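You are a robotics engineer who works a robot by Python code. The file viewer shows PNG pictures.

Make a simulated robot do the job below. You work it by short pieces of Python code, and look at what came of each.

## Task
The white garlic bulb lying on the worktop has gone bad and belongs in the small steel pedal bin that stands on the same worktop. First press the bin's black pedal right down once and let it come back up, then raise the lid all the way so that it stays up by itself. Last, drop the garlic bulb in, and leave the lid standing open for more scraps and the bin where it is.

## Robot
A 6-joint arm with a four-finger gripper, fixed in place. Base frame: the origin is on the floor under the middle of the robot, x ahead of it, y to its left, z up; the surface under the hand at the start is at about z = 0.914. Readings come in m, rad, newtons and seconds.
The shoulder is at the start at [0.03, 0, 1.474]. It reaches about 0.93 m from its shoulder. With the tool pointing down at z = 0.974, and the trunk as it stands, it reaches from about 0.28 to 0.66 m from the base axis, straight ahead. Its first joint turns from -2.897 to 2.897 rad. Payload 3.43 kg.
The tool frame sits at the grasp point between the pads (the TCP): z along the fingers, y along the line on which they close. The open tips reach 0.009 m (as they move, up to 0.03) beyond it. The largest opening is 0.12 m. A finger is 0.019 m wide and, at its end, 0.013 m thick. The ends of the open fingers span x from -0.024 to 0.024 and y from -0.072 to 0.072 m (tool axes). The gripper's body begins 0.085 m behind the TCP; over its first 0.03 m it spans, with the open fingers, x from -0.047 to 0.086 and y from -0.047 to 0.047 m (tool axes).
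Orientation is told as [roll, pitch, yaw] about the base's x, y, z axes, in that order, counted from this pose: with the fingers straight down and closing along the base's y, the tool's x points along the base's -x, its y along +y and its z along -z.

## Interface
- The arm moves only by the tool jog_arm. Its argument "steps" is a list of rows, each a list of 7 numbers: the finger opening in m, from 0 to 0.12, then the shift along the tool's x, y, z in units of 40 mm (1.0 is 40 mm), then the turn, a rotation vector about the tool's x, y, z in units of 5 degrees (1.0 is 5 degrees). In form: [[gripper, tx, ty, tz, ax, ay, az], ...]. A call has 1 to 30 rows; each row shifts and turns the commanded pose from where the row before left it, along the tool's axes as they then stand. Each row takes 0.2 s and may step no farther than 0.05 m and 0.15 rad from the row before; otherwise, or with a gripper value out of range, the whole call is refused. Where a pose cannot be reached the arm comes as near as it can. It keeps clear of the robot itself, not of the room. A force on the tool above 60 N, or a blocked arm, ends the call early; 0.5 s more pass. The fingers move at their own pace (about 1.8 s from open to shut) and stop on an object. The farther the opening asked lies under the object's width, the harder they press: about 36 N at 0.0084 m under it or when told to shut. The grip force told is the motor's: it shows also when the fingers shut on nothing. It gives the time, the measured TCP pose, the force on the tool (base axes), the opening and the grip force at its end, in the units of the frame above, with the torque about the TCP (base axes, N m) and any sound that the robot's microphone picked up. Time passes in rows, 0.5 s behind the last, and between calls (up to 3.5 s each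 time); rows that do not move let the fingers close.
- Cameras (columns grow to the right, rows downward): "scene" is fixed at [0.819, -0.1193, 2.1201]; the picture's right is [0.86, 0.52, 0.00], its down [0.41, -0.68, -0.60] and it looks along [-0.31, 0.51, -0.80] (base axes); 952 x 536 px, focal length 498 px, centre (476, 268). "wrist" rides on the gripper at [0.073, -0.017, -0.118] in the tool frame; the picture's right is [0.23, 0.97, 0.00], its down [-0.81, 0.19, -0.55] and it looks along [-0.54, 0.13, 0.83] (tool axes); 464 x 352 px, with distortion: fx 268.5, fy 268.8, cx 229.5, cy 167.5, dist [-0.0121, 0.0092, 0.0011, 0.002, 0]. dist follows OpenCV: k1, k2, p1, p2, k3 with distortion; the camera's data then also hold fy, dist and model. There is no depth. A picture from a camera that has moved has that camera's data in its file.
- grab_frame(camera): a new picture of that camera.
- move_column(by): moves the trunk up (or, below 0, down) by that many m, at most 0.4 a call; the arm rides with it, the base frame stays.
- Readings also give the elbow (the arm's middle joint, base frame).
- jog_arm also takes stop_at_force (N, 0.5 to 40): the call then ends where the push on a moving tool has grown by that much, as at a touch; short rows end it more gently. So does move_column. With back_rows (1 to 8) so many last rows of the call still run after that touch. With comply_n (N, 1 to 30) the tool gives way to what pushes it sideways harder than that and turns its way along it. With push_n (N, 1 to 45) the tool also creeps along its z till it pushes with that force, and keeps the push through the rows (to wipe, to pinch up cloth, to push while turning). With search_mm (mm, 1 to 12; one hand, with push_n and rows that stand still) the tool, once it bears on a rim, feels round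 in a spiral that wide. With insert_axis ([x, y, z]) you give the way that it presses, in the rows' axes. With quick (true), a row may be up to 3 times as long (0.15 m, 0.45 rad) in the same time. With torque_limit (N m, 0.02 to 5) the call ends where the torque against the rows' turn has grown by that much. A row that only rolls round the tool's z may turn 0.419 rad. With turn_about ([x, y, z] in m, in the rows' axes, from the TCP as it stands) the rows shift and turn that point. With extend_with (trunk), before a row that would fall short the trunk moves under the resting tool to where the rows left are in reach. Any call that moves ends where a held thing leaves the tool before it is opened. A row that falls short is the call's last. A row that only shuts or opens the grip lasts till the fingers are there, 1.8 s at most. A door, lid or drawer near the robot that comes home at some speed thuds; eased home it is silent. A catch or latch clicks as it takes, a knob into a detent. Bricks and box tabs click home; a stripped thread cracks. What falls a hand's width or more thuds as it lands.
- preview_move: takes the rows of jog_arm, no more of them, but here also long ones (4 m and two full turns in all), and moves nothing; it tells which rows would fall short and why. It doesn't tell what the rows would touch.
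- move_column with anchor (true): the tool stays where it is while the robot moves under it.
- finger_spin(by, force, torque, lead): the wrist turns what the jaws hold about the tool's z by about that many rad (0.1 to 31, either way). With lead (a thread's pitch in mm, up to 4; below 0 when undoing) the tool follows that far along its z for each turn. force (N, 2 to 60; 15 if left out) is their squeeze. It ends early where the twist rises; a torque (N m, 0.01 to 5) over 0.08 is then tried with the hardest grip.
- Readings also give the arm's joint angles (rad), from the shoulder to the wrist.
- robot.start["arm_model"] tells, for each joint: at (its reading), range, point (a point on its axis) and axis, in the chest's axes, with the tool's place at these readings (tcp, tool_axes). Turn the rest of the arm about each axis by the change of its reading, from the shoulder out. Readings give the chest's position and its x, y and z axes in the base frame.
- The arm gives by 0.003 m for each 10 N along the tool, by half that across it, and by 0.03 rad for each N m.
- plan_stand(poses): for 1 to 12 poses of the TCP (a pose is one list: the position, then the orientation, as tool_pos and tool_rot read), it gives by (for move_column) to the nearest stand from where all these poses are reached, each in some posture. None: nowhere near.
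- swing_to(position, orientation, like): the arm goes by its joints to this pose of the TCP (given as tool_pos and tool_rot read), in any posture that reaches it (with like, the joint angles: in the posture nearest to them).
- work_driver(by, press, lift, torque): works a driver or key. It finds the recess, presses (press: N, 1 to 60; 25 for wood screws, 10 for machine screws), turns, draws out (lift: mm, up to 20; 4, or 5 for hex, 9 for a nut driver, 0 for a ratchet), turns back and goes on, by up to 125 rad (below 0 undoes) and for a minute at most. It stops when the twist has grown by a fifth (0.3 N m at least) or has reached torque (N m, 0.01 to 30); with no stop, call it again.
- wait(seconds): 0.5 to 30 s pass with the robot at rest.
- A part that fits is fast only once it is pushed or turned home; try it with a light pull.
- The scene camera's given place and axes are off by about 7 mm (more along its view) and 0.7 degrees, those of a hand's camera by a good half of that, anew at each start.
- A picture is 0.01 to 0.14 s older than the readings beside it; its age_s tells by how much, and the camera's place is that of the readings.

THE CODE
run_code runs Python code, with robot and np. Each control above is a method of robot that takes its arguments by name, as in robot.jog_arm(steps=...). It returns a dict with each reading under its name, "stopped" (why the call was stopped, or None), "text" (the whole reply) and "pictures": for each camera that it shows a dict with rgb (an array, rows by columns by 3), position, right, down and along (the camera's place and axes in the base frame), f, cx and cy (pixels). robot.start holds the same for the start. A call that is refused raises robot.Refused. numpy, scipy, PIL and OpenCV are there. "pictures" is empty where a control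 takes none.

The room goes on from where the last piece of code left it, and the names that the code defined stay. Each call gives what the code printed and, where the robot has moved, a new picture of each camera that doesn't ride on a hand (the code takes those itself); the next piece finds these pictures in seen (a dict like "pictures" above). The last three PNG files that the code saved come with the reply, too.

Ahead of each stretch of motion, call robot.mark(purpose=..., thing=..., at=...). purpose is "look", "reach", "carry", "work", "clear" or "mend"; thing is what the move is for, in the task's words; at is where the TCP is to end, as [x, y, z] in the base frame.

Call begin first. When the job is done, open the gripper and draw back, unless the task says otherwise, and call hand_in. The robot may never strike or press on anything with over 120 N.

Request:
begin()

```text
The code runs in /workdir/runs/start0.
clock: 0.0
tool_pos: [0.2145, 0.5148, 1.6357]
tool_rot: [0.004, 0.001, 0.0]
ft_force: [-0.2, 0.6, -0.1]
wrist_torque: [0.0, -0.02, 0.01]
gripper_width: 0.1196
grip_force: 0.2
joint angles: [-1.225, 0.742, 0.0, 0.387, 0.0, 2.011, 1.225]
elbow: [0.1215, 0.2523, 1.7086]
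trunk travel left (down, up): [-0.386, 0.054]
chest position: [0.0006, 0.0007, 1.4757]
chest axes: [[1.0, -0.0002, 0.0], [0.0002, 1.0, 0.0], [0.0, 0.0, 1.0]]
at 0 s; pictures: scene
```

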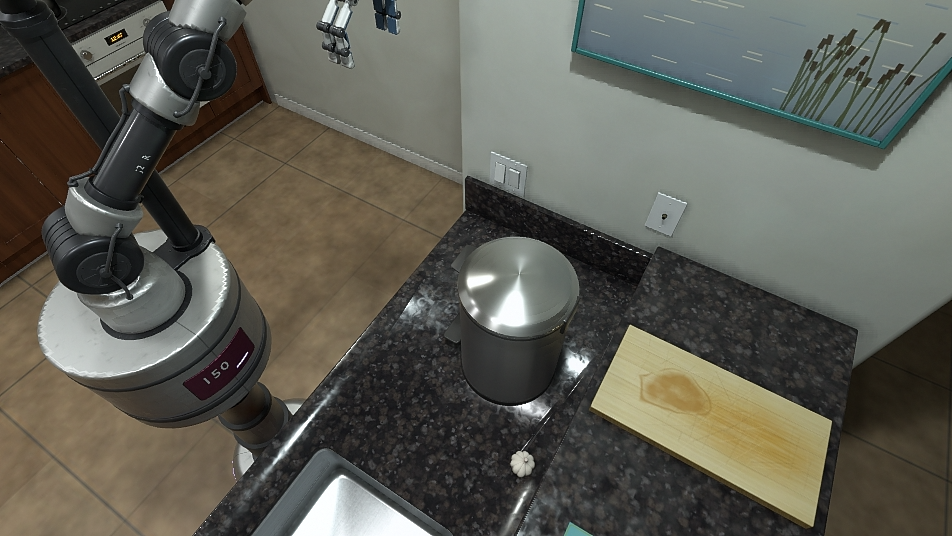

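```python
from PIL import Image
import cv2
s=robot.start
print({k:v for k,v in s.items() if k!='pictures'})
p=s['pictures']['scene']
print({k:v for k,v in p.items() if k!='rgb'})
im=Image.fromarray(p['rgb'])
im.crop((400,200,640,500)).resize((960,1200),Image.LANCZOS).save('a.png')
w=robot.grab_frame(camera='wrist')
print(w['text'])
pw=w['pictures']['wrist']
print({k:v for k,v in pw.items() if k!='rgb'})
Image.fromarray(pw['rgb']).resize((928,704),Image.LANCZOS).save('w.png')
```

```text
{'stopped': None, 'text': 'clock: 0.0\ntool_pos: [0.2145, 0.5148, 1.6357]\ntool_rot: [0.004, 0.001, 0.0]\nft_force: [-0.2, 0.6, -0.1]\nwrist_torque: [0.0, -0.02, 0.01]\ngripper_width: 0.1196\ngrip_force: 0.2\njoint angles: [-1.225, 0.742, 0.0, 0.387, 0.0, 2.011, 1.225]\nelbow: [0.1215, 0.2523, 1.7086]\ntrunk travel left (down, up): [-0.386, 0.054]\nchest position: [0.0006, 0.0007, 1.4757]\nchest axes: [[1.0, -0.0002, 0.0], [0.0002, 1.0, 0.0], [0.0, 0.0, 1.0]]', 'clock': 0.0, 'tool_pos': [0.2145, 0.5148, 1.6357], 'tool_rot': [0.004, 0.001, 0.0], 'ft_force': [-0.2, 0.6, -0.1], 'wrist_torque': [0.0, -0.02, 0.01], 'gripper_width': 0.1196, 'grip_force': 0.2, 'joint angles': [-1.225, 0.742, 0.0, 0.387, 0.0, 2.011, 1.225], 'elbow': [0.1215, 0.2523, 1.7086], 'trunk travel left (down, up)': [-0.386, 0.054], 'chest position': [0.0006, 0.0007, 1.4757], 'chest axes': [[1.0, -0.0002, 0.0], [0.0002, 1.0, 0.0], [0.0, 0.0, 1.0]], 'arm_model': {'at': [-1.22522, 0.74194, 0.0, 0.38711, 0.00087, 2.00992, 1.2247], 'range': [[-2.86234, 2.86234], [-1.46608, 2.05949], [0.0, 0.0], [0.03491, 2.56563], [-2.86234, 2.86234], [-2.00713, 2.00713], [-3.00197, 3.00197]], 'point': [[0.03, 0.0, -0.1638], [0.03, 0.0, 0.0], [0.0543, 0.0674, 0.0782], [0.1202, 0.2505, 0.2357], [0.1468, 0.3244, 0.3138], [0.2148, 0.5132, 0.4087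], [0.2148, 0.5134, 0.3387]], 'axis': [[0.0, 0.0, -1.0], [-0.9409, 0.3387, 0.0], [0.0, 0.0, 0.0], [-0.9409, 0.3387, 0.0], [0.3062, 0.8506, 0.4275], [-0.941, 0.3384, 0.0008], [0.0001, 0.0027, -1.0]], 'slides': [False, False, False, False, False, False, False], 'tcp': [0.2148, 0.5139, 0.1607], 'tool_axes': [[-1.0, -0.0008, -0.0002], [-0.0008, 1.0, 0.0027], [0.0001, 0.0027, -1.0]]}}
{'position': array([ 0.819 , -0.1193,  2.1201]), 'right': array([0.8564, 0.5164, 0.    ]), 'down': array([ 0.4127, -0.6844, -0.601 ]), 'along': array([-0.3104,  0.5147, -0.7992]), 'f': 498.5, 'cx': 476.0, 'cy': 268.0, 'age_s': 0.049}
taken
{'position': array([0.1421, 0.4957, 1.7513]), 'right': array([-0.2302,  0.9731,  0.003 ]), 'down': array([0.8108, 0.1902, 0.5536]), 'along': array([ 0.5381,  0.1299, -0.8328]), 'f': 268.5, 'cx': 229.5, 'cy': 167.5, 'fy': 268.8, 'dist': array([-0.0121,  0.0092,  0.0011,  0.002 ,  0.    ]), 'model': 'radial', 'age_s': 0.034}
at 0 s; pictures: a.png, w.png
```

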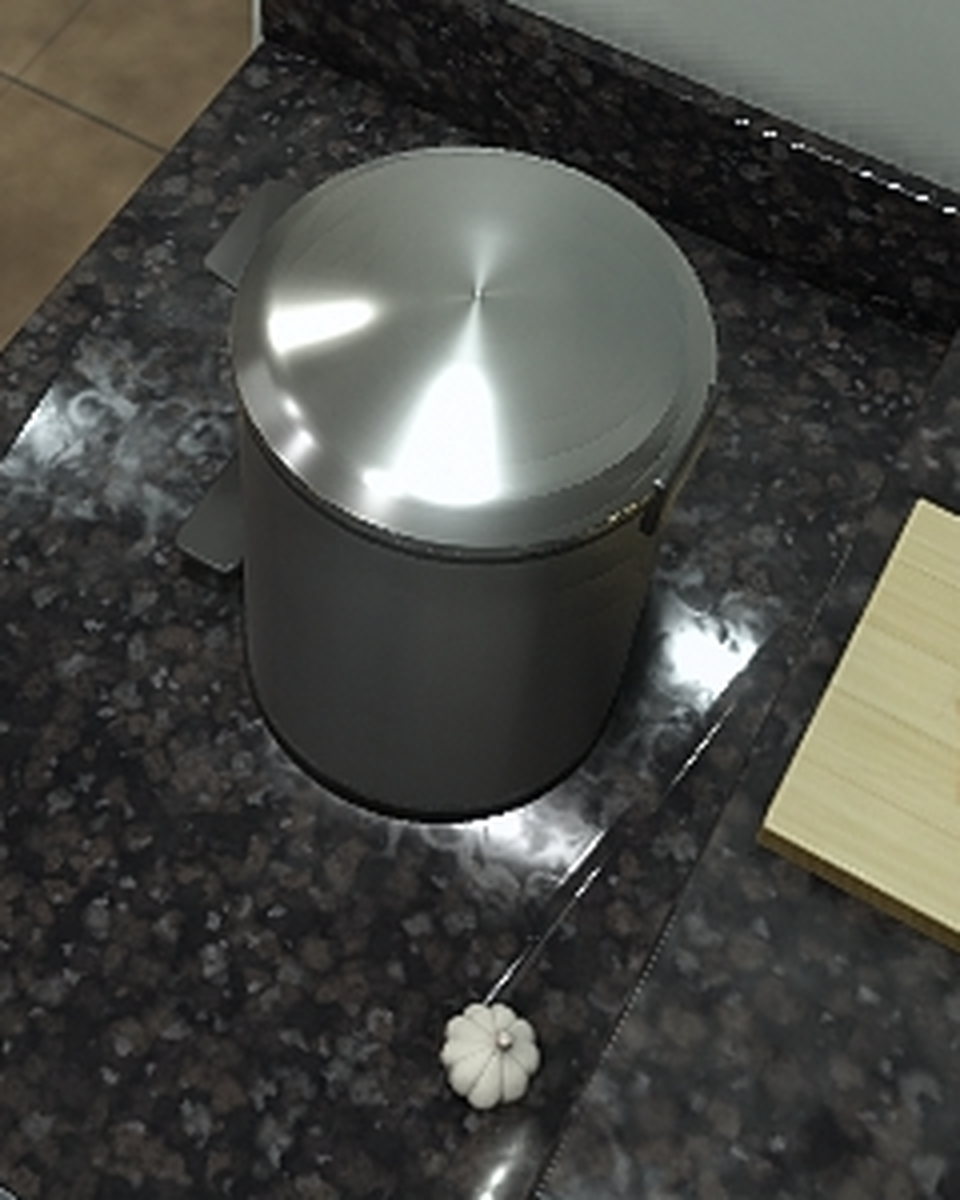

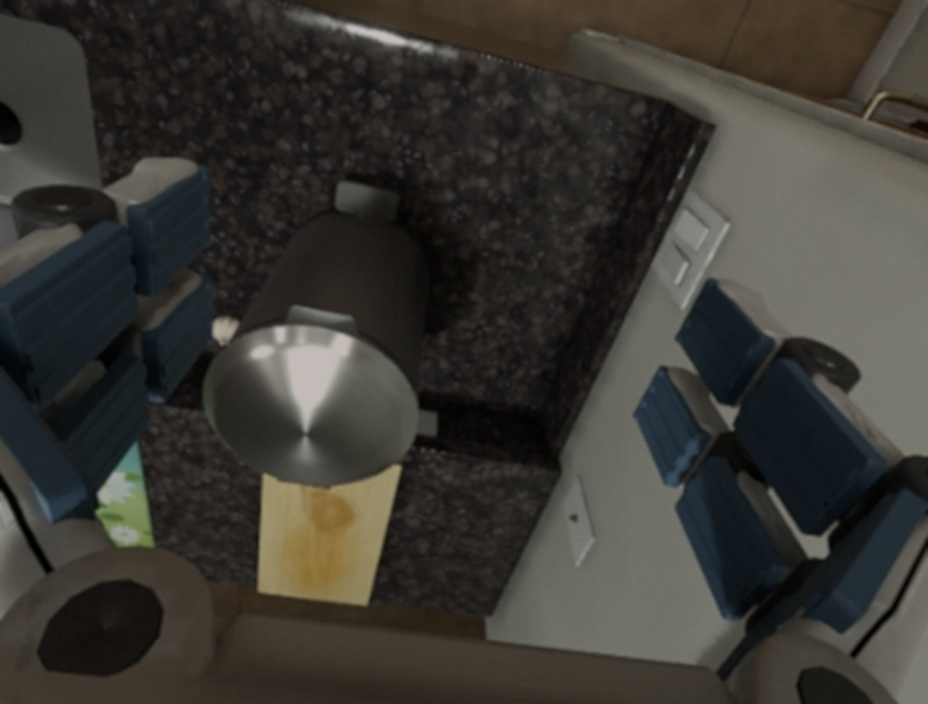

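```python
def avg(cam,n=8):
    ims=[]
    for i in range(n):
        p=robot.grab_frame(camera=cam)['pictures'][cam]; ims.append(p['rgb'].astype(float))
    p=dict(p); p['rgb']=np.mean(ims,0); return p
def crop(p,box,sc,name,gamma=1.0,grid=10):
    from PIL import ImageDraw
    a=np.clip(p['rgb'].astype(float)/255,0,1)**gamma
    im=Image.fromarray((a*255).astype(np.uint8)).crop(box)
    im=im.resize((im.width*sc,im.height*sc),Image.BICUBIC)
    d=ImageDraw.Draw(im)
    if grid:
        for x in range((box[0]//grid+1)*grid,box[2],grid):
            X=(x-box[0]+0.5)*sc; d.line([(X,0),(X,8)],fill=(255,255,0)); d.text((X-8,9),str(x),fill=(255,255,0))
        for y in range((box[1]//grid+1)*grid,box[3],grid):
            Y=(y-box[1]+0.5)*sc; d.line([(0,Y),(8,Y)],fill=(255,255,0)); d.text((10,Y-5),str(y),fill=(255,255,0))
    im.save(name)
S0=avg('scene'); W0=avg('wrist')
crop(S0,(430,225,600,415),6,'a.png',0.6)
crop(W0,(90,75,230,255),7,'w.png',0.6)
```

```text
at 0 s; pictures: a.png, w.png
```

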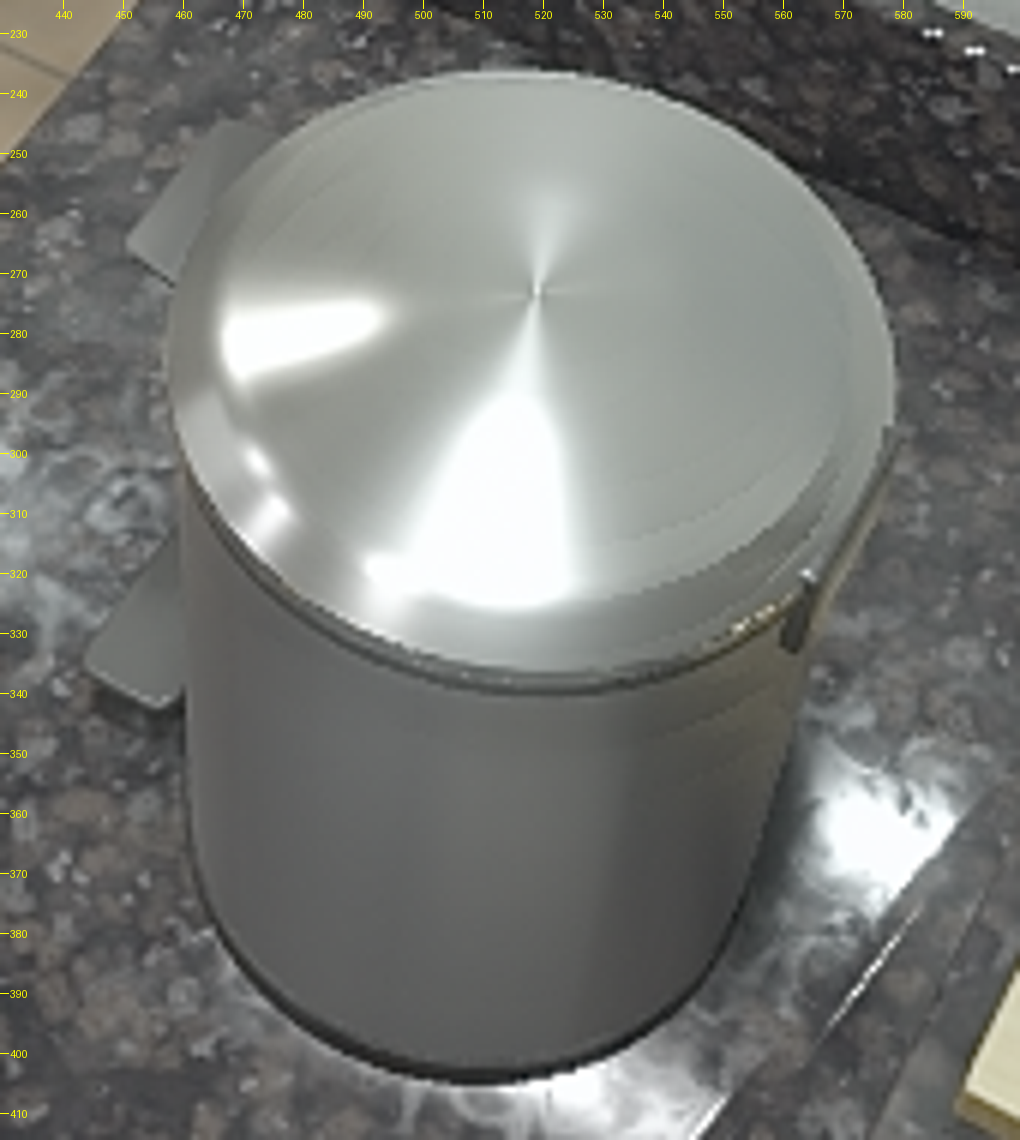

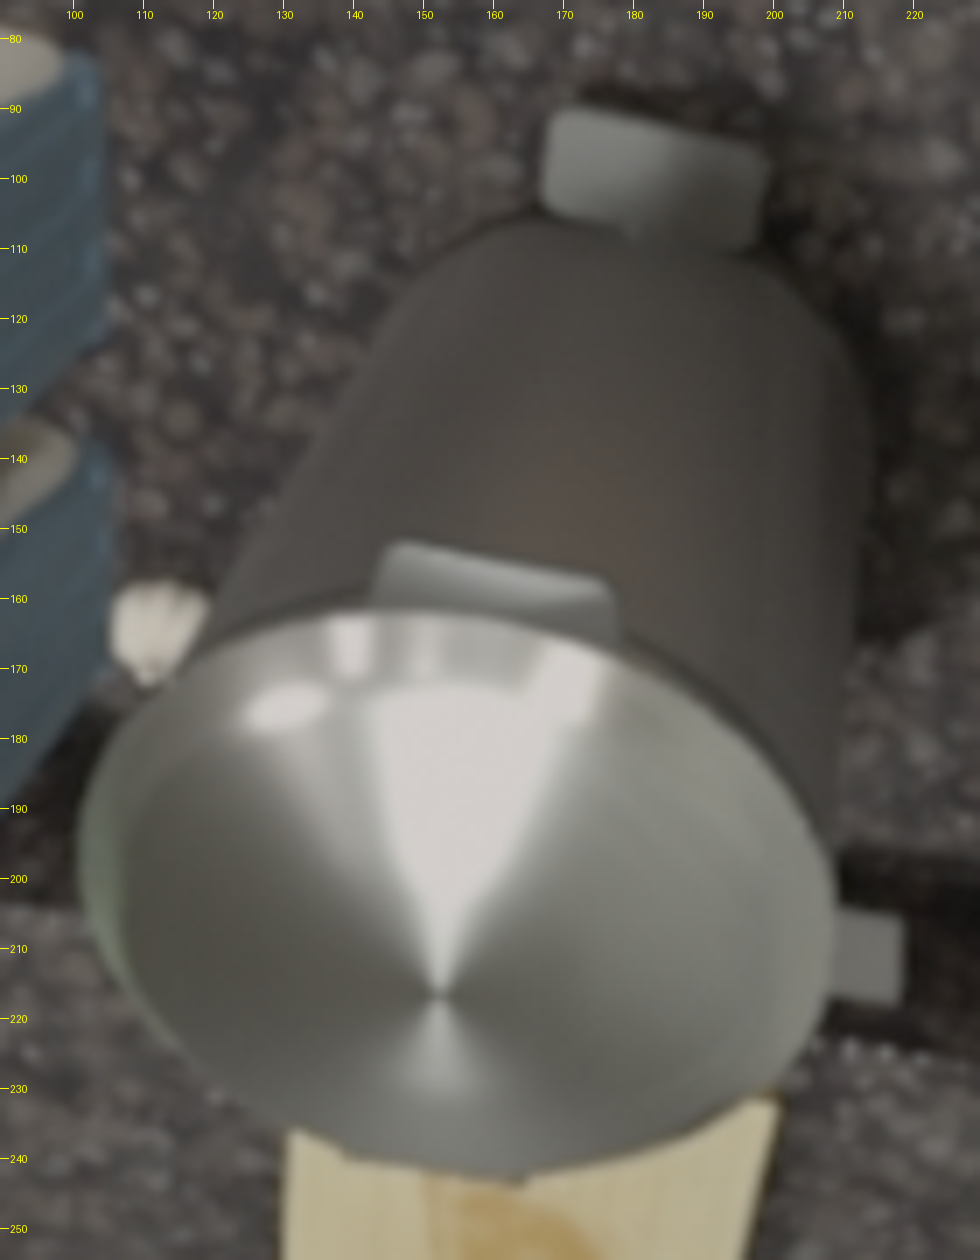

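```python
def camR(p):
    R=np.stack([p['right'],p['down'],p['along']],1); u,_,vt=np.linalg.svd(R); return u@vt
def K(p): return np.array([[p['f'],0,p['cx']],[0,p.get('fy',p['f']),p['cy']],[0,0,1.]])
def ray(p,uv):
    d=p.get('dist',None)
    xy=cv2.undistortPoints(np.array([[uv]],float),K(p),d if d is not None else np.zeros(5))[0,0]
    v=camR(p)@np.array([xy[0],xy[1],1]); return np.array(p['position']),v/np.linalg.norm(v)
def proj(p,X):
    X=np.atleast_2d(np.array(X,float)); c=(X-p['position'])@camR(p)
    d=p.get('dist',None)
    return cv2.projectPoints(c,np.zeros(3),np.zeros(3),K(p),d if d is not None else np.zeros(5))[0][:,0]
def atz(p,uv,z):
    o,v=ray(p,uv); return o+v*(z-o[2])/v[2]
def tri(*obs):
    A=np.zeros((3,3));b=np.zeros(3);rs=[]
    for p,uv in obs:
        o,v=ray(p,uv);M=np.eye(3)-np.outer(v,v);A+=M;b+=M@o;rs.append((M,o))
    X=np.linalg.solve(A,b); return X.round(4),[round(float(np.linalg.norm(M@(X-o))),4) for M,o in rs]
np.set_printoptions(precision=4,suppress=True,linewidth=150)
print('lid c',tri((S0,(519,273.2)),(W0,(152.2,216.8))))
print('tab -y',tri((S0,(450,265.5)),(W0,(145.2,151.5))))
print('tab +y',tri((S0,(465.5,243.5)),(W0,(177,157.5))))
print('pedal -y front',tri((S0,(443,335.5)),(W0,(168.5,89.5))))
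print('pedal -y back',tri((S0,(456.5,342.5)),(W0,(166.5,104.5))))
print('garlic tip',tri((S0,(526,460)),(W0,(111,171))))
print('garlic c',tri((S0,(522.3,464)),(W0,(112.3,163))))
print('hinge -y',tri((S0,(564.5,321)),(W0,(138.5,240))))
print('hinge +y',tri((S0,(579.5,296)),(W0,(164.5,244))))
print('board corner',tri((S0,(631,324.5)),(W0,(201,231.7))))
print('board corner2',tri((S0,(831.5,421.5)),(W0,(183,302))))
print('board corner3',tri((S0,(813,526)),(W0,(129,296))))
print('splash corner',tri((S0,(466,176)),(W0,(356,62))))
print('counter corner',tri((S0,(466,210)),(W0,(334,50))))
print('bar corner',tri((S0,(657,247)),(W0,(279,234))))
def fitc(P):
    P=np.array(P);A=np.c_[2*P[:,:2],np.ones(len(P))];b=(P[:,:2]**2).sum(1)
    c=np.linalg.lstsq(A,b,rcond=None)[0];r=np.sqrt(c[2]+c[0]**2+c[1]**2);return c[:2],r,np.abs(np.linalg.norm(P[:,:2]-c[:2],axis=1)-r).max()
print('base',fitc([atz(S0,uv,0.914) for uv in [(463,374),(470,387),(480,396),(490,401.5),(500,404.3),(510,405.2),(520,404),(530,401),(540,395.5),(550,384)]]))
for z in (1.14,1.16,1.18,1.2):
    print(z,fitc([atz(S0,uv,z) for uv in [(457,285),(470,252),(490,240),(515,236),(540,240),(560,251),(575,272),(578.5,288),(550,330),(520,337),(490,331.5),(470,316)]]),
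     fitc([atz(W0,uv,z) for uv in [(100.5,197),(105,181),(120,167.5),(150,161.8),(180,168.5),(200,184),(209,206),(204,224),(190,236),(170,242),(130,235.5),(110,219)]]))
for uv in [(195,533),(300,410),(400,290),(460,217)]: print('edge',atz(S0,uv,0.914))
for uv in [(522,450),(580,383)]: print('back',atz(S0,uv,0.914))
```

```text
lid c (array([0.5877, 0.4281, 1.3195]), [0.0013, 0.0013])
tab -y (array([0.4445, 0.3951, 1.2856]), [0.0005, 0.0005])
tab +y (array([0.4421, 0.4598, 1.2892]), [0.0011, 0.0011])
pedal -y front (array([0.4166, 0.3818, 0.9818]), [0.0003, 0.0003])
pedal -y back (array([0.46  , 0.381 , 0.9875]), [0.0008, 0.0008])
garlic tip (array([0.7472, 0.2163, 0.9811]), [0.0011, 0.0011])
garlic c (array([0.7399, 0.2113, 0.9472]), [0.0023, 0.0023])
hinge -y (array([0.7084, 0.3946, 1.288 ]), [0.0005, 0.0005])
hinge +y (array([0.7091, 0.4613, 1.2884]), [0.0018, 0.0018])
board corner (array([0.8207, 0.5625, 1.1254]), [0.0033, 0.0033])
board corner2 (array([1.2503, 0.5588, 1.1261]), [0.0006, 0.0006])
board corner3 (array([1.2498, 0.3363, 1.1293]), [0.0008, 0.0008])
splash corner (array([0.2132, 0.8229, 1.0883]), [0.0027, 0.0027])
counter corner (array([0.2134, 0.8174, 0.9462]), [0.0031, 0.0031])
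bar corner (array([0.7953, 0.8329, 1.1042]), [0.0057, 0.0057])
base (array([0.5804, 0.441 ]), np.float64(0.12669174374759176), np.float64(0.0006488852213460683))
1.14 (array([0.546 , 0.5256]), np.float64(0.14770545169451565), np.float64(0.0029213989478890368)) (array([0.7253, 0.4057]), np.float64(0.16150311217492844), np.float64(0.002922085452152834))
1.16 (array([0.5516, 0.5124]), np.float64(0.14469136228130505), np.float64(0.002861784644286547)) (array([0.7062, 0.4086]), np.float64(0.15621918898909792), np.float64(0.0028264831144405034))
1.18 (array([0.5571, 0.4992]), np.float64(0.1416772728680897), np.float64(0.0028021703406893583)) (array([0.6872, 0.4116]), np.float64(0.15093526580326463), np.float64(0.0027308807767321974))
1.2 (array([0.5627, 0.4861]), np.float64(0.13866318345487574), np.float64(0.0027425560370907542)) (array([0.6681, 0.4145]), np.float64(0.14565134261743407), np.float64(0.0026352784390191453))
edge [ 0.2005 -0.2705  0.914 ]
edge [0.2036 0.0515 0.914 ]
edge [0.2016 0.4734 0.914 ]
edge [0.1976 0.8096 0.914 ]
back [0.7235 0.2507 0.914 ]
back [0.772  0.4781 0.914 ]
at 0 s; pictures: none, as the robot has not moved
```

```python
from scipy.spatial.transform import Rotation as Rot, Slerp
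from scipy.optimize import least_squares
R0=np.diag([-1.,1,-1])
def R_of(rpy): return Rot.from_euler('xyz',rpy).as_matrix()@R0
def rpy_of(R): return Rot.from_matrix(R@R0.T).as_euler('xyz')
def hand(tilt,az=0,roll=0):
    # tilt from straight down toward azimuth az; roll = yaw of the hand when it hangs straight down (deg)
    return (Rot.from_euler('z',az,degrees=True)*Rot.from_euler('y',-tilt,degrees=True)*Rot.from_euler('z',roll,degrees=True)).as_matrix()@R0
AM=robot.start['arm_model']
def fk(q,chest=(0.0006,0.0007,1.4757)):
    R=np.eye(3);t=np.zeros(3);pts=[]
    for i in range(7):
        a=np.array(AM['axis'][i]);p=np.array(AM['point'][i]);pts.append(R@p+t+chest)
        if np.linalg.norm(a)<.5: continue
        Ri=Rot.from_rotvec(a/np.linalg.norm(a)*(q[i]-AM['at'][i])).as_matrix()
        t=t+R@(p-Ri@p);R=R@Ri
    return R@np.array(AM['tcp'])+t+chest,R@np.array(AM['tool_axes']).T,np.array(pts)
idx=[0,1,3,4,5,6]
def ik(P,R,q0,chest=(0.0006,0.0007,1.4757)):
    rg=np.array(AM['range'])[idx]
    def full(x): q=np.zeros(7);q[idx]=x;return q
    def f(x):
        p,r,_=fk(full(x),chest);return np.r_[p-P,0.3*Rot.from_matrix(r@R.T).as_rotvec()]
    s=least_squares(f,np.clip(np.array(q0)[idx],rg[:,0]+1e-4,rg[:,1]-1e-4),bounds=(rg[:,0],rg[:,1]))
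    return full(s.x),np.linalg.norm(s.fun)
last=robot.start
def cur(): return np.array(last['tool_pos']),R_of(last['tool_rot'])
def rows_of(poses,grip,start=None):
    P,R=start or cur();rows=[]
    for i,(p,r) in enumerate(poses):
        g=grip[i] if hasattr(grip,'__len__') else grip
        rows.append([float(g)]+list(map(float,R.T@(p-P)/0.04))+list(map(float,Rot.from_matrix(R.T@r).as_rotvec()/np.radians(5))))
        P,R=p,r
    return rows
def sample(fn,dl=0.04,da=0.12,ease=True,nmin=1):
    us=np.linspace(0,1,401);ps=[fn(u) for u in us]
    c=np.r_[0,np.cumsum([max(np.linalg.norm(b[0]-a[0])/dl,Rot.from_matrix(a[1].T@b[1]).magnitude()/da,1e-9) for a,b in zip(ps,ps[1:])])]
    n=max(nmin,1)
    while True:
        w=np.array([min(1,(i+1)/3,(n-i)/3) if ease else 1 for i in range(n)])
        if w.sum()>=c[-1]: break
        n+=1
    return [fn(float(np.interp(s,c,us))) for s in np.cumsum(w)/w.sum()*c[-1]]
def bez(pts,Ra,Rb,r0=0,r1=1):
    pts=np.array(pts,float);sl=Slerp([0,1],Rot.from_matrix([Ra,Rb]))
    def fn(u):
        q=pts.copy()
        while len(q)>1:q=q[:-1]*(1-u)+q[1:]*u
        return q[0],sl(float(np.clip((u-r0)/(r1-r0),0,1))).as_matrix()
    return fn
def show(r):
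    print(r['text'])
def check(poses,q=None,every=2):
    q=np.array(last['joint angles']) if q is None else q
    for i,(p,r) in enumerate(poses):
        q,e=ik(p,r,q,last['chest position']);pts=fk(q,last['chest position'])[2]
        if i%every==0 or i==len(poses)-1 or e>1e-3: print(i,p.round(3),q.round(2),round(e,4),'elb',pts[3].round(2),'wr',pts[5].round(2))
    return q
P,R=cur()
for roll in (90,-90):
    print('roll',roll)
    a=sample(bez([P,(0.42,0.428,0.97)],R,hand(35,0,roll)));q=check(a,every=5)
    a=sample(bez([(0.42,0.428,0.97),(0.38,0.428,1.1),(0.425,0.428,1.25)],hand(35,0,roll),hand(90,0,roll)));q=check(a,q,every=5)
    a=sample(bez([(0.425,0.428,1.25),(0.43,0.428,1.54),(0.72,0.428,1.53)],hand(90,0,roll),hand(90,0,roll)));q=check(a,q,every=5)
    a=sample(bez([(0.72,0.428,1.53),(0.5,0.15,1.5),(0.74,0.21,0.945)],hand(90,0,roll),hand(35,0,0)));q=check(a,q,every=3)
crop(S0,(290,0,430,90),7,'a.png',0.8)
crop(S0,(20,190,330,490),3,'b.png',0.8,20)
```

```text
[0.2  0.31 1.48] wr [0.27 0.43 1.18]
5 [0.403 0.428 1.14 ] [-1.25  1.28  0.    1.66 -1.81  1.16  1.37] 0.0 elb [0.14 0.33 1.54] wr [0.17 0.43 1.23]
9 [0.425 0.428 1.25 ] [-1.24  1.22  0.    1.7  -1.89  1.5   1.37] 0.0 elb [0.14 0.33 1.56] wr [0.18 0.43 1.25]
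0 [0.425 0.428 1.263] [-1.24  1.19  0.    1.72 -1.89  1.5   1.36] 0.0 elb [0.14 0.32 1.57] wr [0.18 0.43 1.26]
5 [0.476 0.428 1.436] [-1.14  0.78  0.    1.84 -1.95  1.36  1.09] 0.0 elb [0.15 0.25 1.7 ] wr [0.23 0.43 1.44]
10 [0.642 0.428 1.527] [-0.87  0.8   0.    1.42 -2.05  1.03  0.79] 0.0 elb [0.21 0.21 1.7 ] wr [0.39 0.43 1.53]
13 [0.72  0.428 1.53 ] [-0.77  0.95  0.    1.11 -2.02  0.88  0.66] 0.0 elb [0.25 0.22 1.65] wr [0.47 0.43 1.53]
0 [0.712 0.418 1.529] [-0.77  0.91  0.    1.18 -2.02  0.9   0.7 ] 0.0 elb [0.25 0.21 1.66] wr [0.46 0.42 1.53]
3 [0.654 0.336 1.5  ] [-0.76  0.69  0.    1.59 -1.93  0.96  1.03] 0.0 elb [0.21 0.18 1.72] wr [0.41 0.37 1.54]
6 [0.619 0.263 1.428] [-0.71  0.63  0.    1.82 -1.86  0.89  1.39] 0.0 elb [0.21 0.16 1.74] wr [0.39 0.31 1.51]
9 [0.619 0.22  1.32 ] [-0.61  0.75  0.    1.85 -1.9   0.73  1.75] 0.0 elb [0.25 0.15 1.71] wr [0.41 0.27 1.45]
12 [0.644 0.202 1.205] [-0.51  0.98  0.    1.7  -1.99  0.57  2.03] 0.0 elb [0.3  0.15 1.64] wr [0.46 0.24 1.37]
15 [0.681 0.2   1.092] [-0.43  1.27  0.    1.39 -1.96  0.4   2.11] 0.0 elb [0.35 0.15 1.55] wr [0.52 0.22 1.28]
18 [0.725 0.206 0.981] [-0.37  1.66  0.    0.79 -1.19  0.26  1.44] 0.0 elb [0.36 0.13 1.41] wr [0.58 0.21 1.18]
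20 [0.74  0.21  0.945] [-0.35  1.96  0.    0.22 -0.5   0.42  0.76] 0.0033 elb [0.32 0.11 1.31] wr [0.59 0.21 1.15]
roll -90
0 [0.218 0.513 1.623] [-1.22  0.65  0.    0.61 -0.    1.87  1.25] 0.0 elb [0.11 0.23 1.74] wr [0.22 0.51 1.87]
5 [0.272 0.491 1.451] [-1.16  0.45  0.    1.48 -0.12  1.05  1.63] 0.0 elb [0.11 0.17 1.78] wr [0.23 0.46 1.69]
10 [0.329 0.467 1.266] [-1.11  0.68  0.    1.78 -0.56  0.47  2.44] 0.0 elb [0.14 0.23 1.73] wr [0.25 0.43 1.5 ]
12 [0.351 0.457 1.192] [-1.09  0.84  0.    1.78 -0.96  0.38  3.  ] 0.0023 elb [0.16 0.26 1.68] wr [0.25 0.43 1.42]
13 [0.363 0.452 1.155] [-1.07  0.94  0.    1.68 -0.91  0.39  3.  ] 0.0215 elb [0.18 0.27 1.65] wr [0.27 0.44 1.39]
14 [0.374 0.447 1.118] [-1.04  1.05  0.    1.58 -0.86  0.41  3.  ] 0.0392 elb [0.2  0.28 1.62] wr [0.29 0.45 1.35]
15 [0.386 0.442 1.081] [-1.01  1.16  0.    1.46 -0.81  0.43  3.  ] 0.0552 elb [0.21 0.29 1.58] wr [0.31 0.45 1.32]
16 [0.397 0.438 1.044] [-0.99  1.28  0.    1.32 -0.76  0.46  3.  ] 0.0694 elb [0.22 0.29 1.54] wr [0.33 0.46 1.28]
17 [0.409 0.433 1.007] [-0.97  1.41  0.    1.16 -0.71  0.5   3.  ] 0.0816 elb [0.23 0.29 1.49] wr [0.35 0.46 1.24]
18 [0.416 0.43  0.982] [-0.96  1.52  0.    1.01 -0.68  0.55  3.  ] 0.0883 elb [0.23 0.29 1.46] wr [0.36 0.47 1.21]
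19 [0.42  0.428 0.97 ] [-0.96  1.59  0.    0.9  -0.66  0.58  3.  ] 0.091 elb [0.23 0.29 1.43] wr [0.36 0.47 1.19]
0 [0.417 0.428 0.981] [-0.97  1.58  0.    0.9  -0.67  0.62  3.  ] 0.1021 elb [0.23 0.29 1.44] wr [0.36 0.48 1.2 ]
1 [0.411 0.428 1.003] [-0.99  1.57  0.    0.84 -0.7   0.7   3.  ] 0.1234 elb [0.22 0.3  1.44] wr [0.36 0.5  1.22]
2 [0.405 0.428 1.036] [-1.12  1.98  0.    0.03 -0.82  1.18  3.  ] 0.131 elb [0.16 0.28 1.3 ] wr [0.3  0.56 1.19]
3 [0.402 0.428 1.07 ] [-1.16  1.94  0.    0.03 -0.9   1.26  3.  ] 0.1503 elb [0.16 0.29 1.31] wr [0.28 0.58 1.22]
4 [0.401 0.428 1.105] [-1.19  1.91  0.    0.03 -1.    1.33  3.  ] 0.1666 elb [0.15 0.3  1.32] wr [0.27 0.59 1.24]
5 [0.403 0.428 1.14 ] [-1.21  1.88  0.    0.03 -1.1   1.4   3.  ] 0.1799 elb [0.14 0.31 1.33] wr [0.26 0.61 1.26]
6 [0.408 0.428 1.176] [-1.23  1.86  0.    0.03 -1.21  1.46  3.  ] 0.1903 elb [0.14 0.31 1.34] wr [0.25 0.61 1.27]
7 [0.415 0.428 1.213] [-1.25  1.83  0.    0.03 -1.32  1.5   3.  ] 0.1981 elb [0.14 0.32 1.35] wr [0.24 0.62 1.29]
8 [0.421 0.428 1.238] [-1.25  1.82  0.    0.03 -1.4   1.53  3.  ] 0.202 elb [0.14 0.32 1.35] wr [0.24 0.62 1.3 ]
9 [0.425 0.428 1.25 ] [-1.25  1.81  0.    0.03 -1.44  1.54  3.  ] 0.2036 elb [0.14 0.32 1.36] wr [0.24 0.63 1.3 ]
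0 [0.425 0.428 1.263] [-1.25  1.79  0.    0.03 -1.44  1.55  3.  ] 0.2023 elb [0.14 0.32 1.36] wr [0.24 0.63 1.31]
1 [0.427 0.428 1.289] [-1.25  1.76  0.    0.03 -1.45  1.57  3.  ] 0.1996 elb [0.14 0.32 1.37] wr [0.24 0.63 1.34]
2 [0.432 0.428 1.328] [-1.24  1.71  0.    0.03 -1.46  1.58  3.  ] 0.1947 elb [0.14 0.33 1.39] wr [0.25 0.64 1.37]
3 [0.442 0.428 1.366] [-1.23  1.65  0.    0.03 -1.47  1.57  3.  ] 0.1889 elb [0.15 0.33 1.41] wr [0.26 0.64 1.41]
4 [0.456 0.428 1.402] [-1.21  1.6   0.    0.03 -1.48  1.56  3.  ] 0.1816 elb [0.16 0.33 1.43] wr [0.27 0.64 1.44]
5 [0.476 0.428 1.436] [-1.17  1.56  0.    0.03 -1.49  1.52  3.  ] 0.1726 elb [0.17 0.33 1.44] wr [0.29 0.63 1.47]
6 [0.501 0.428 1.465] [-1.13  1.52  0.    0.03 -1.49  1.46  3.  ] 0.1615 elb [0.18 0.32 1.46] wr [0.32 0.62 1.5 ]
7 [0.532 0.428 1.489] [-1.08  1.48  0.    0.03 -1.49  1.39  3.  ] 0.1484 elb [0.2  0.31 1.47] wr [0.35 0.6  1.52]
8 [0.567 0.428 1.507] [-1.03  1.46  0.    0.03 -1.49  1.3   3.  ] 0.1332 elb [0.21 0.31 1.48] wr [0.38 0.58 1.54]
9 [0.604 0.428 1.519] [-0.97  1.45  0.    0.03 -1.48  1.21  3.  ] 0.1162 elb [0.23 0.29 1.48] wr [0.41 0.56 1.54]
10 [0.642 0.428 1.527] [-0.91  1.45  0.    0.03 -1.48  1.11  3.  ] 0.0975 elb [0.25 0.28 1.48] wr [0.45 0.54 1.55]
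11 [0.681 0.428 1.53 ] [-0.85  1.45  0.    0.03 -1.47  1.    3.  ] 0.0772 elb [0.26 0.27 1.48] wr [0.48 0.51 1.55]
12 [0.707 0.428 1.53 ] [-0.81  1.45  0.    0.03 -1.47  0.93  3.  ] 0.0628 elb [0.27 0.26 1.48] wr [0.5  0.49 1.54]
13 [0.72  0.428 1.53 ] [-0.79  1.45  0.    0.03 -1.47  0.9   3.  ] 0.0553 elb [0.28 0.25 1.48] wr [0.51 0.48 1.54]
0 [0.712 0.418 1.529] [-0.8   1.46  0.    0.03 -1.47  0.91  2.98] 0.068 elb [0.28 0.25 1.48] wr [0.51 0.48 1.54]
1 [0.696 0.397 1.525] [-0.79  1.44  0.    0.03 -1.4   0.94  2.87] 0.0934 elb [0.28 0.25 1.49] wr [0.5  0.48 1.55]
2 [0.674 0.366 1.515] [-0.79  1.41  0.    0.03 -1.27  0.98  2.67] 0.1299 elb [0.28 0.25 1.5 ] wr [0.51 0.48 1.57]
3 [0.654 0.336 1.5  ] [-0.77  1.38  0.    0.03 -1.13  1.03  2.44] 0.1624 elb [0.29 0.25 1.51] wr [0.51 0.47 1.59]
4 [0.638 0.309 1.481] [-0.74  1.35  0.    0.03 -0.97  1.08  2.2 ] 0.1886 elb [0.29 0.24 1.52] wr [0.53 0.45 1.61]
5 [0.626 0.284 1.457] [-0.69  1.34  0.    0.03 -0.81  1.11  1.96] 0.2085 elb [0.3  0.23 1.52] wr [0.54 0.42 1.62]
6 [0.619 0.263 1.428] [-0.63  1.34  0.    0.03 -0.65  1.14  1.73] 0.2219 elb [0.31 0.21 1.52] wr [0.57 0.39 1.62]
7 [0.615 0.245 1.395] [-0.57  1.36  0.    0.03 -0.51  1.15  1.51] 0.229 elb [0.33 0.19 1.51] wr [0.59 0.36 1.61]
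8 [0.616 0.231 1.358] [-0.52  1.4   0.    0.03 -0.4   1.14  1.32] 0.2296 elb [0.34 0.18 1.5 ] wr [0.62 0.33 1.58]
9 [0.619 0.22  1.32 ] [-0.47  1.46  0.    0.03 -0.33  1.11  1.17] 0.2244 elb [0.35 0.16 1.48] wr [0.64 0.31 1.54]
10 [0.626 0.211 1.282] [-0.44  1.53  0.    0.03 -0.28  1.07  1.04] 0.2146 elb [0.35 0.15 1.45] wr [0.65 0.29 1.49]
11 [0.634 0.206 1.243] [-0.41  1.59  0.    0.03 -0.25  1.02  0.94] 0.2007 elb [0.35 0.14 1.43] wr [0.65 0.27 1.45]
12 [0.644 0.202 1.205] [-0.39  1.66  0.    0.03 -0.24  0.95  0.87] 0.1834 elb [0.35 0.13 1.41] wr [0.66 0.26 1.4 ]
13 [0.656 0.2   1.167] [-0.38  1.73  0.    0.03 -0.25  0.88  0.81] 0.163 elb [0.35 0.13 1.38] wr [0.65 0.25 1.36]
14 [0.668 0.199 1.129] [-0.37  1.8   0.    0.03 -0.26  0.81  0.76] 0.14 elb [0.34 0.12 1.36] wr [0.65 0.24 1.31]
15 [0.681 0.2   1.092] [-0.37  1.86  0.    0.03 -0.29  0.74  0.73] 0.1146 elb [0.34 0.12 1.34] wr [0.64 0.23 1.27]
16 [0.695 0.201 1.055] [-0.36  1.92  0.    0.03 -0.32  0.67  0.71] 0.087 elb [0.33 0.11 1.32] wr [0.63 0.23 1.24]
17 [0.71  0.203 1.018] [-0.36  1.97  0.    0.03 -0.35  0.6   0.69] 0.0575 elb [0.32 0.11 1.31] wr [0.62 0.22 1.2 ]
18 [0.725 0.206 0.981] [-0.35  2.01  0.    0.03 -0.38  0.55  0.67] 0.0265 elb [0.32 0.11 1.29] wr [0.6  0.21 1.17]
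19 [0.735 0.209 0.957] [-0.35  2.04  0.    0.03 -0.41  0.52  0.67] 0.0051 elb [0.31 0.1  1.28] wr [0.6  0.21 1.16]
20 [0.74  0.21  0.945] [-0.35  1.96  0.    0.22 -0.5   0.42  0.76] 0.0033 elb [0.32 0.11 1.31] wr [0.59 0.21 1.15]
at 0 s; pictures: a.png, b.png
```

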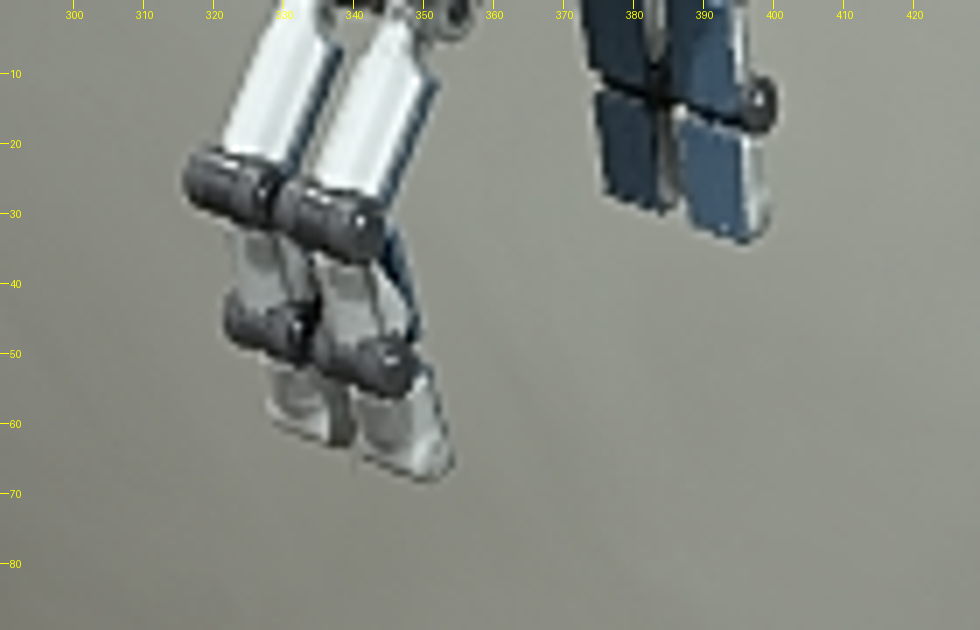

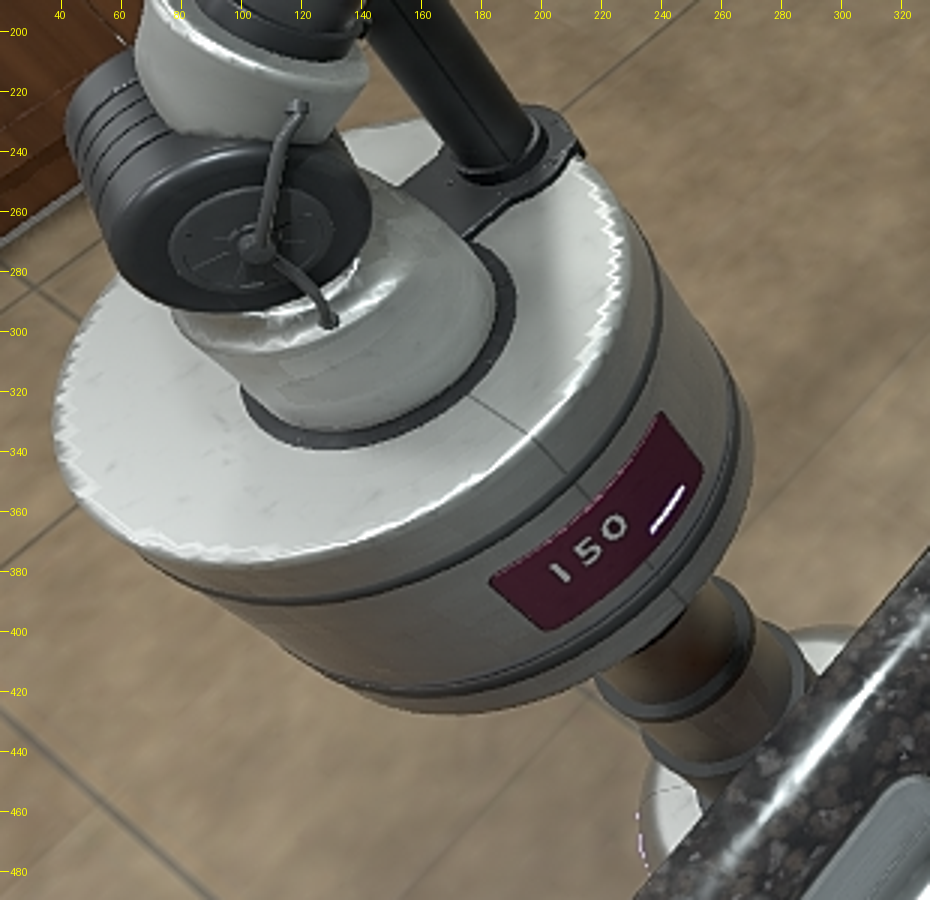

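```python
P,R=cur()
for t in [(0.024,0.06,0.009),(-0.024,0.06,0.009),(0.024,-0.072,0.009),(-0.024,-0.072,0.009),(-0.024,-0.06,0.009)]:
    print(t,proj(S0,P+R@np.array(t)))
Rp=hand(35,0,90); T=(0.385,0.428,1.09)
a=sample(bez([P,(0.29,0.45,1.3),T],R,Rp),dl=0.045)
rows=rows_of(a,0.0)
pv=robot.preview_move(steps=rows);print(pv['text'])
check(a,every=4)
```

```text
(0.024, 0.06, 0.009) [[381.3131  37.2701]]
(-0.024, 0.06, 0.009) [[401.7979  44.2053]]
(0.024, -0.072, 0.009) [[335.3806  70.9641]]
(-0.024, -0.072, 0.009) [[356.6761  79.0207]]
(-0.024, -0.06, 0.009) [[361.0674  75.6325]]
every row is in reach
0 [0.218 0.512 1.622] [-1.22  0.67  0.    0.58 -0.01  1.9   1.19] 0.0 elb [0.11 0.23 1.73] wr [0.22 0.51 1.87]
4 [0.254 0.485 1.474] [-1.21  0.54  0.    1.26 -0.17  1.37  0.86] 0.0 elb [0.11 0.2  1.76] wr [0.22 0.51 1.72]
8 [0.299 0.459 1.318] [-1.2   0.67  0.    1.59 -0.43  0.93  0.66] 0.0 elb [0.12 0.23 1.73] wr [0.22 0.49 1.55]
12 [0.347 0.439 1.181] [-1.16  0.92  0.    1.7  -0.95  0.62  0.74] 0.0 elb [0.15 0.28 1.66] wr [0.23 0.46 1.4 ]
16 [0.385 0.428 1.09 ] [-1.11  1.14  0.    1.67 -1.53  0.54  0.97] 0.0 elb [0.18 0.3  1.59] wr [0.24 0.43 1.29]
at 0 s; pictures: scene
```

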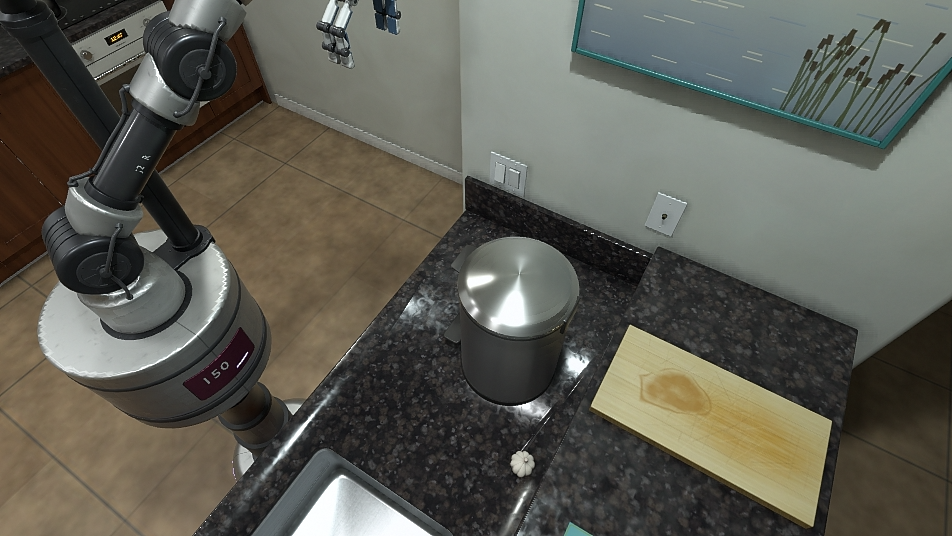

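```python
robot.mark(purpose='reach',thing="the bin's black pedal",at=[0.385,0.428,1.09])
last=robot.jog_arm(steps=rows);show(last)
L1=last
S1=avg('scene');W1=avg('wrist')
print({k:v for k,v in W1.items() if k!='rgb'})
crop(W1,(0,0,464,352),3,'w.png',0.6,20)
crop(S1,(330,170,500,360),6,'a.png',0.7)
```

```text
clock: 3.9
tool_pos: [0.3862, 0.4251, 1.0896]
tool_rot: [-0.612, 0.006, 1.566]
ft_force: [-0.7, 0.5, 0.0]
wrist_torque: [0.0, -0.02, -0.02]
gripper_width: 0.0
grip_force: 29.8
joint angles: [-1.107, 1.136, 0.0, 1.674, -1.515, 0.543, 0.96]
elbow: [0.1809, 0.3027, 1.5909]
joints allow a turn about the tool's z of: [1.92, -4.014]
trunk travel left (down, up): [-0.386, 0.054]
chest position: [0.0006, 0.001, 1.4757]
chest axes: [[1.0, 0.0, 0.0], [0.0, 1.0, -0.0002], [0.0, 0.0002, 1.0]]
{'position': array([0.3314, 0.3519, 1.1958]), 'right': array([-0.7984, -0.2301, -0.5565]), 'down': array([-0.4707,  0.8148,  0.3384]), 'along': array([ 0.3756,  0.5321, -0.7588]), 'f': 268.5, 'cx': 229.5, 'cy': 167.5, 'fy': 268.8, 'dist': array([-0.0121,  0.0092,  0.0011,  0.002 ,  0.    ]), 'model': 'radial', 'age_s': 0.034}
at 4 s; pictures: scene, w.png, a.png
```

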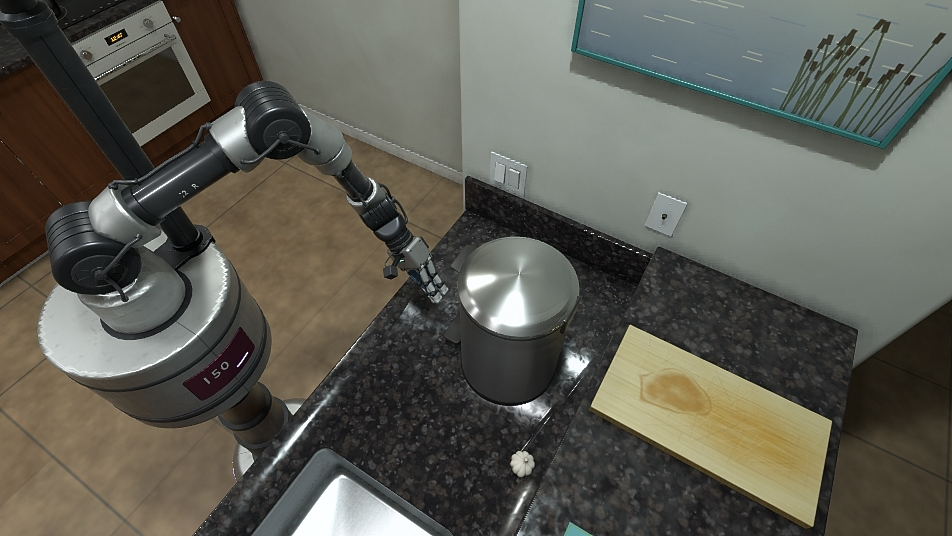

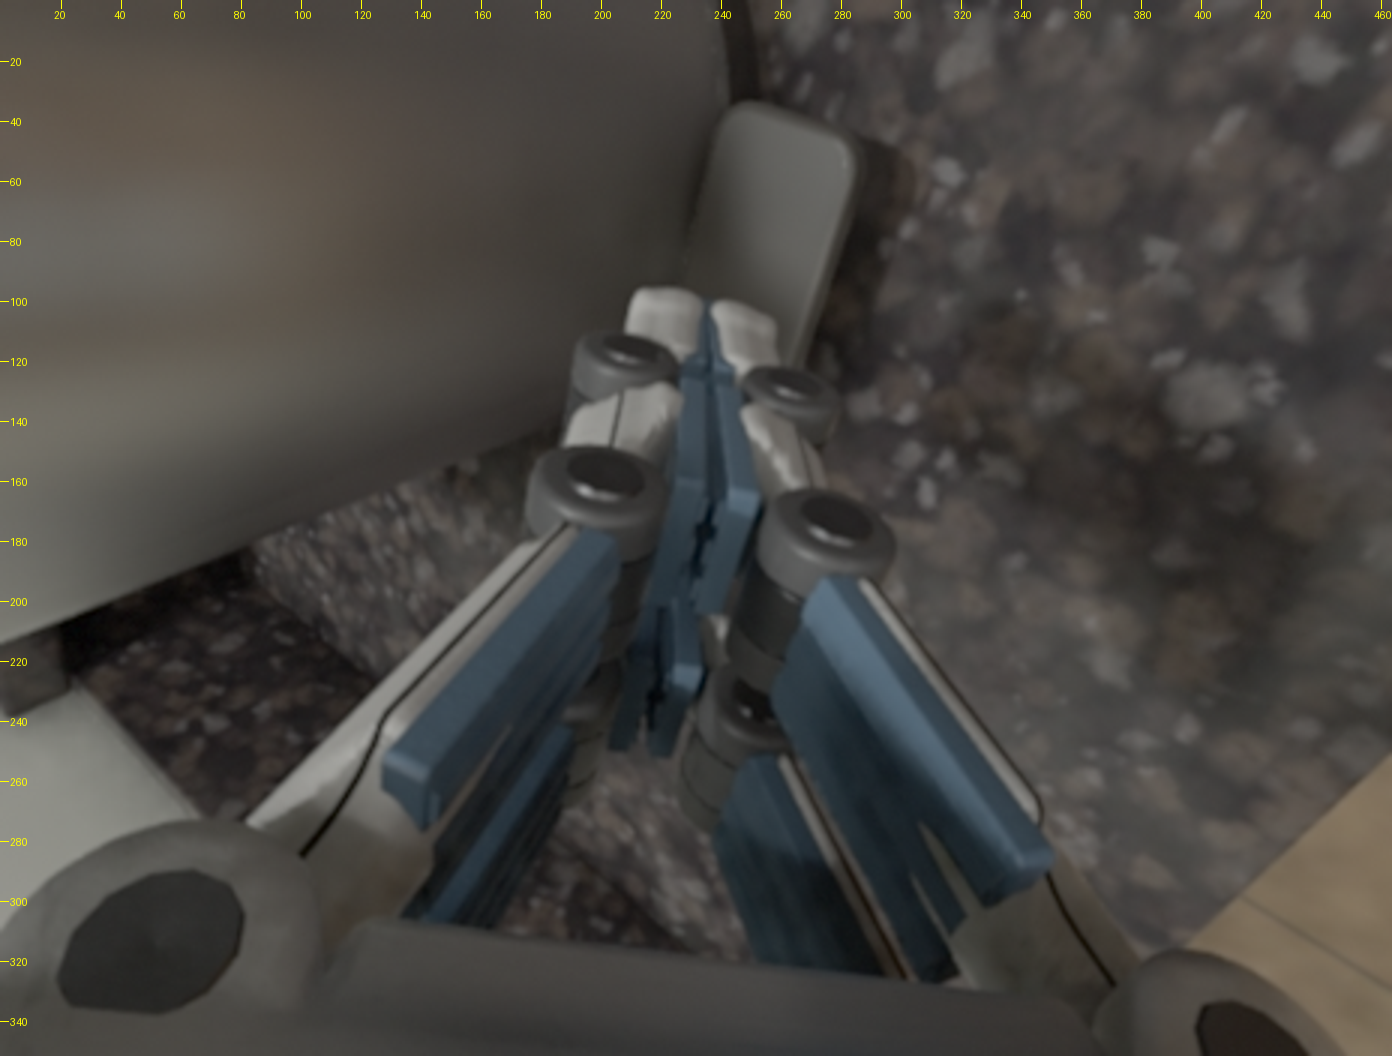

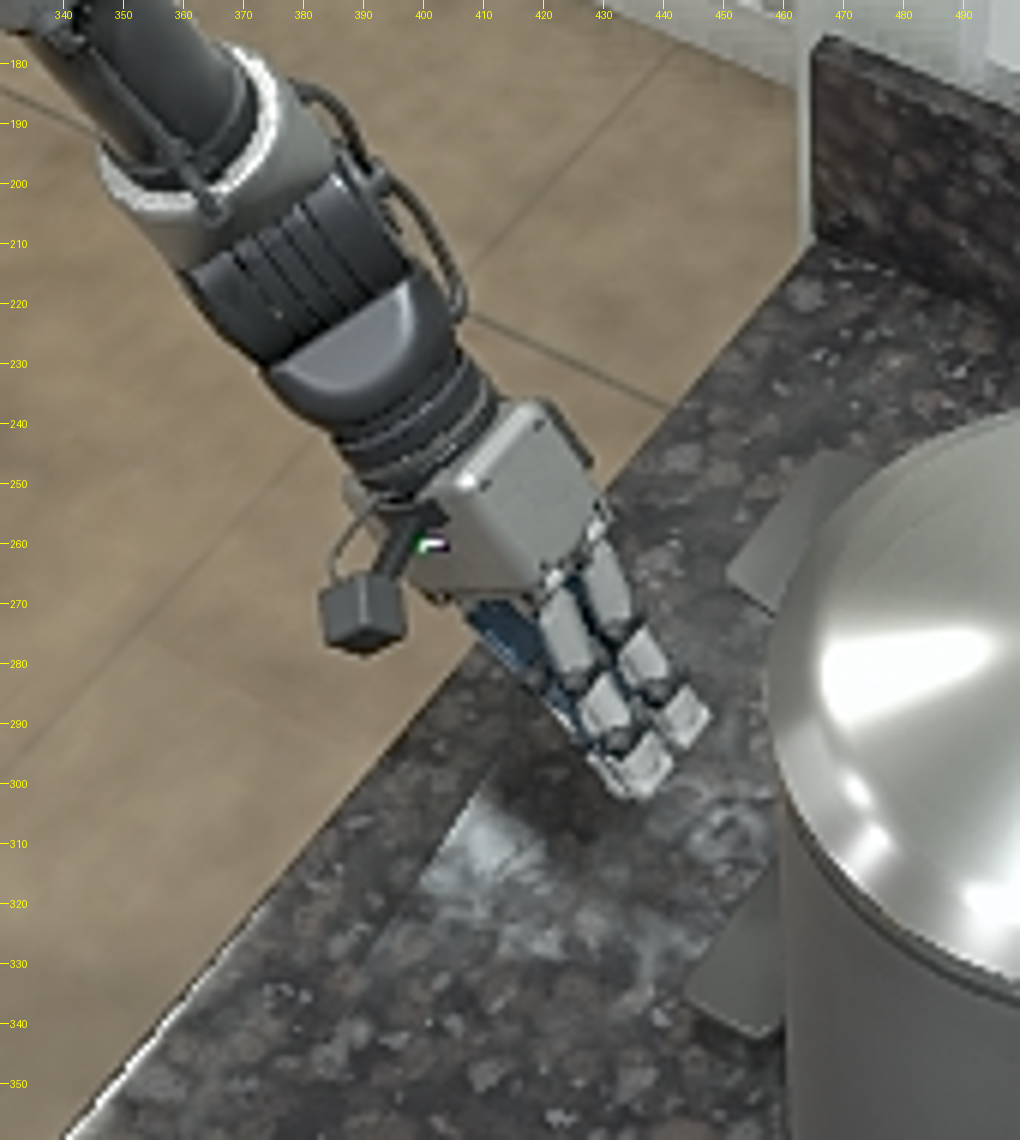

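```python
def ortho(p,z=0.914,x0=0.18,x1=0.8,y0=0.05,y1=0.85,res=0.001):
    xs=np.arange(x0,x1,res);ys=np.arange(y0,y1,res);X,Y=np.meshgrid(xs,ys)
    Pw=np.c_[X.ravel(),Y.ravel(),np.full(X.size,z)]
    c=(Pw-p['position'])@camR(p);x=c[:,0]/c[:,2];y=c[:,1]/c[:,2]
    k=p.get('dist',np.zeros(5));r2=x*x+y*y;s=1+k[0]*r2+k[1]*r2*r2
    u=p['f']*(x*s+2*k[2]*x*y+k[3]*(r2+2*x*x))+p['cx'];v=p.get('fy',p['f'])*(y*s+k[2]*(r2+2*y*y)+2*k[3]*x*y)+p['cy']
    u[c[:,2]<0]=-10
    return cv2.remap(p['rgb'].astype(np.float32),u.reshape(X.shape).astype(np.float32),v.reshape(X.shape).astype(np.float32),cv2.INTER_CUBIC)
O=[ortho(p) for p in (S0,W0,W1)]
Image.fromarray((np.clip(np.hstack(O)/255,0,1)**0.5*255).astype(np.uint8)).save('a.png')
print('pedal -y front',tri((W1,(289,47)),(W0,(168.5,89.5))))
print('pedal -y back',tri((W1,(240,28)),(W0,(166.5,104.5))))
```

```text
pedal -y front (array([0.4248, 0.3782, 0.9592]), [0.0004, 0.0004])
pedal -y back (array([0.4719, 0.3768, 0.9647]), [0.0021, 0.0021])
at 4 s; pictures: a.png
```

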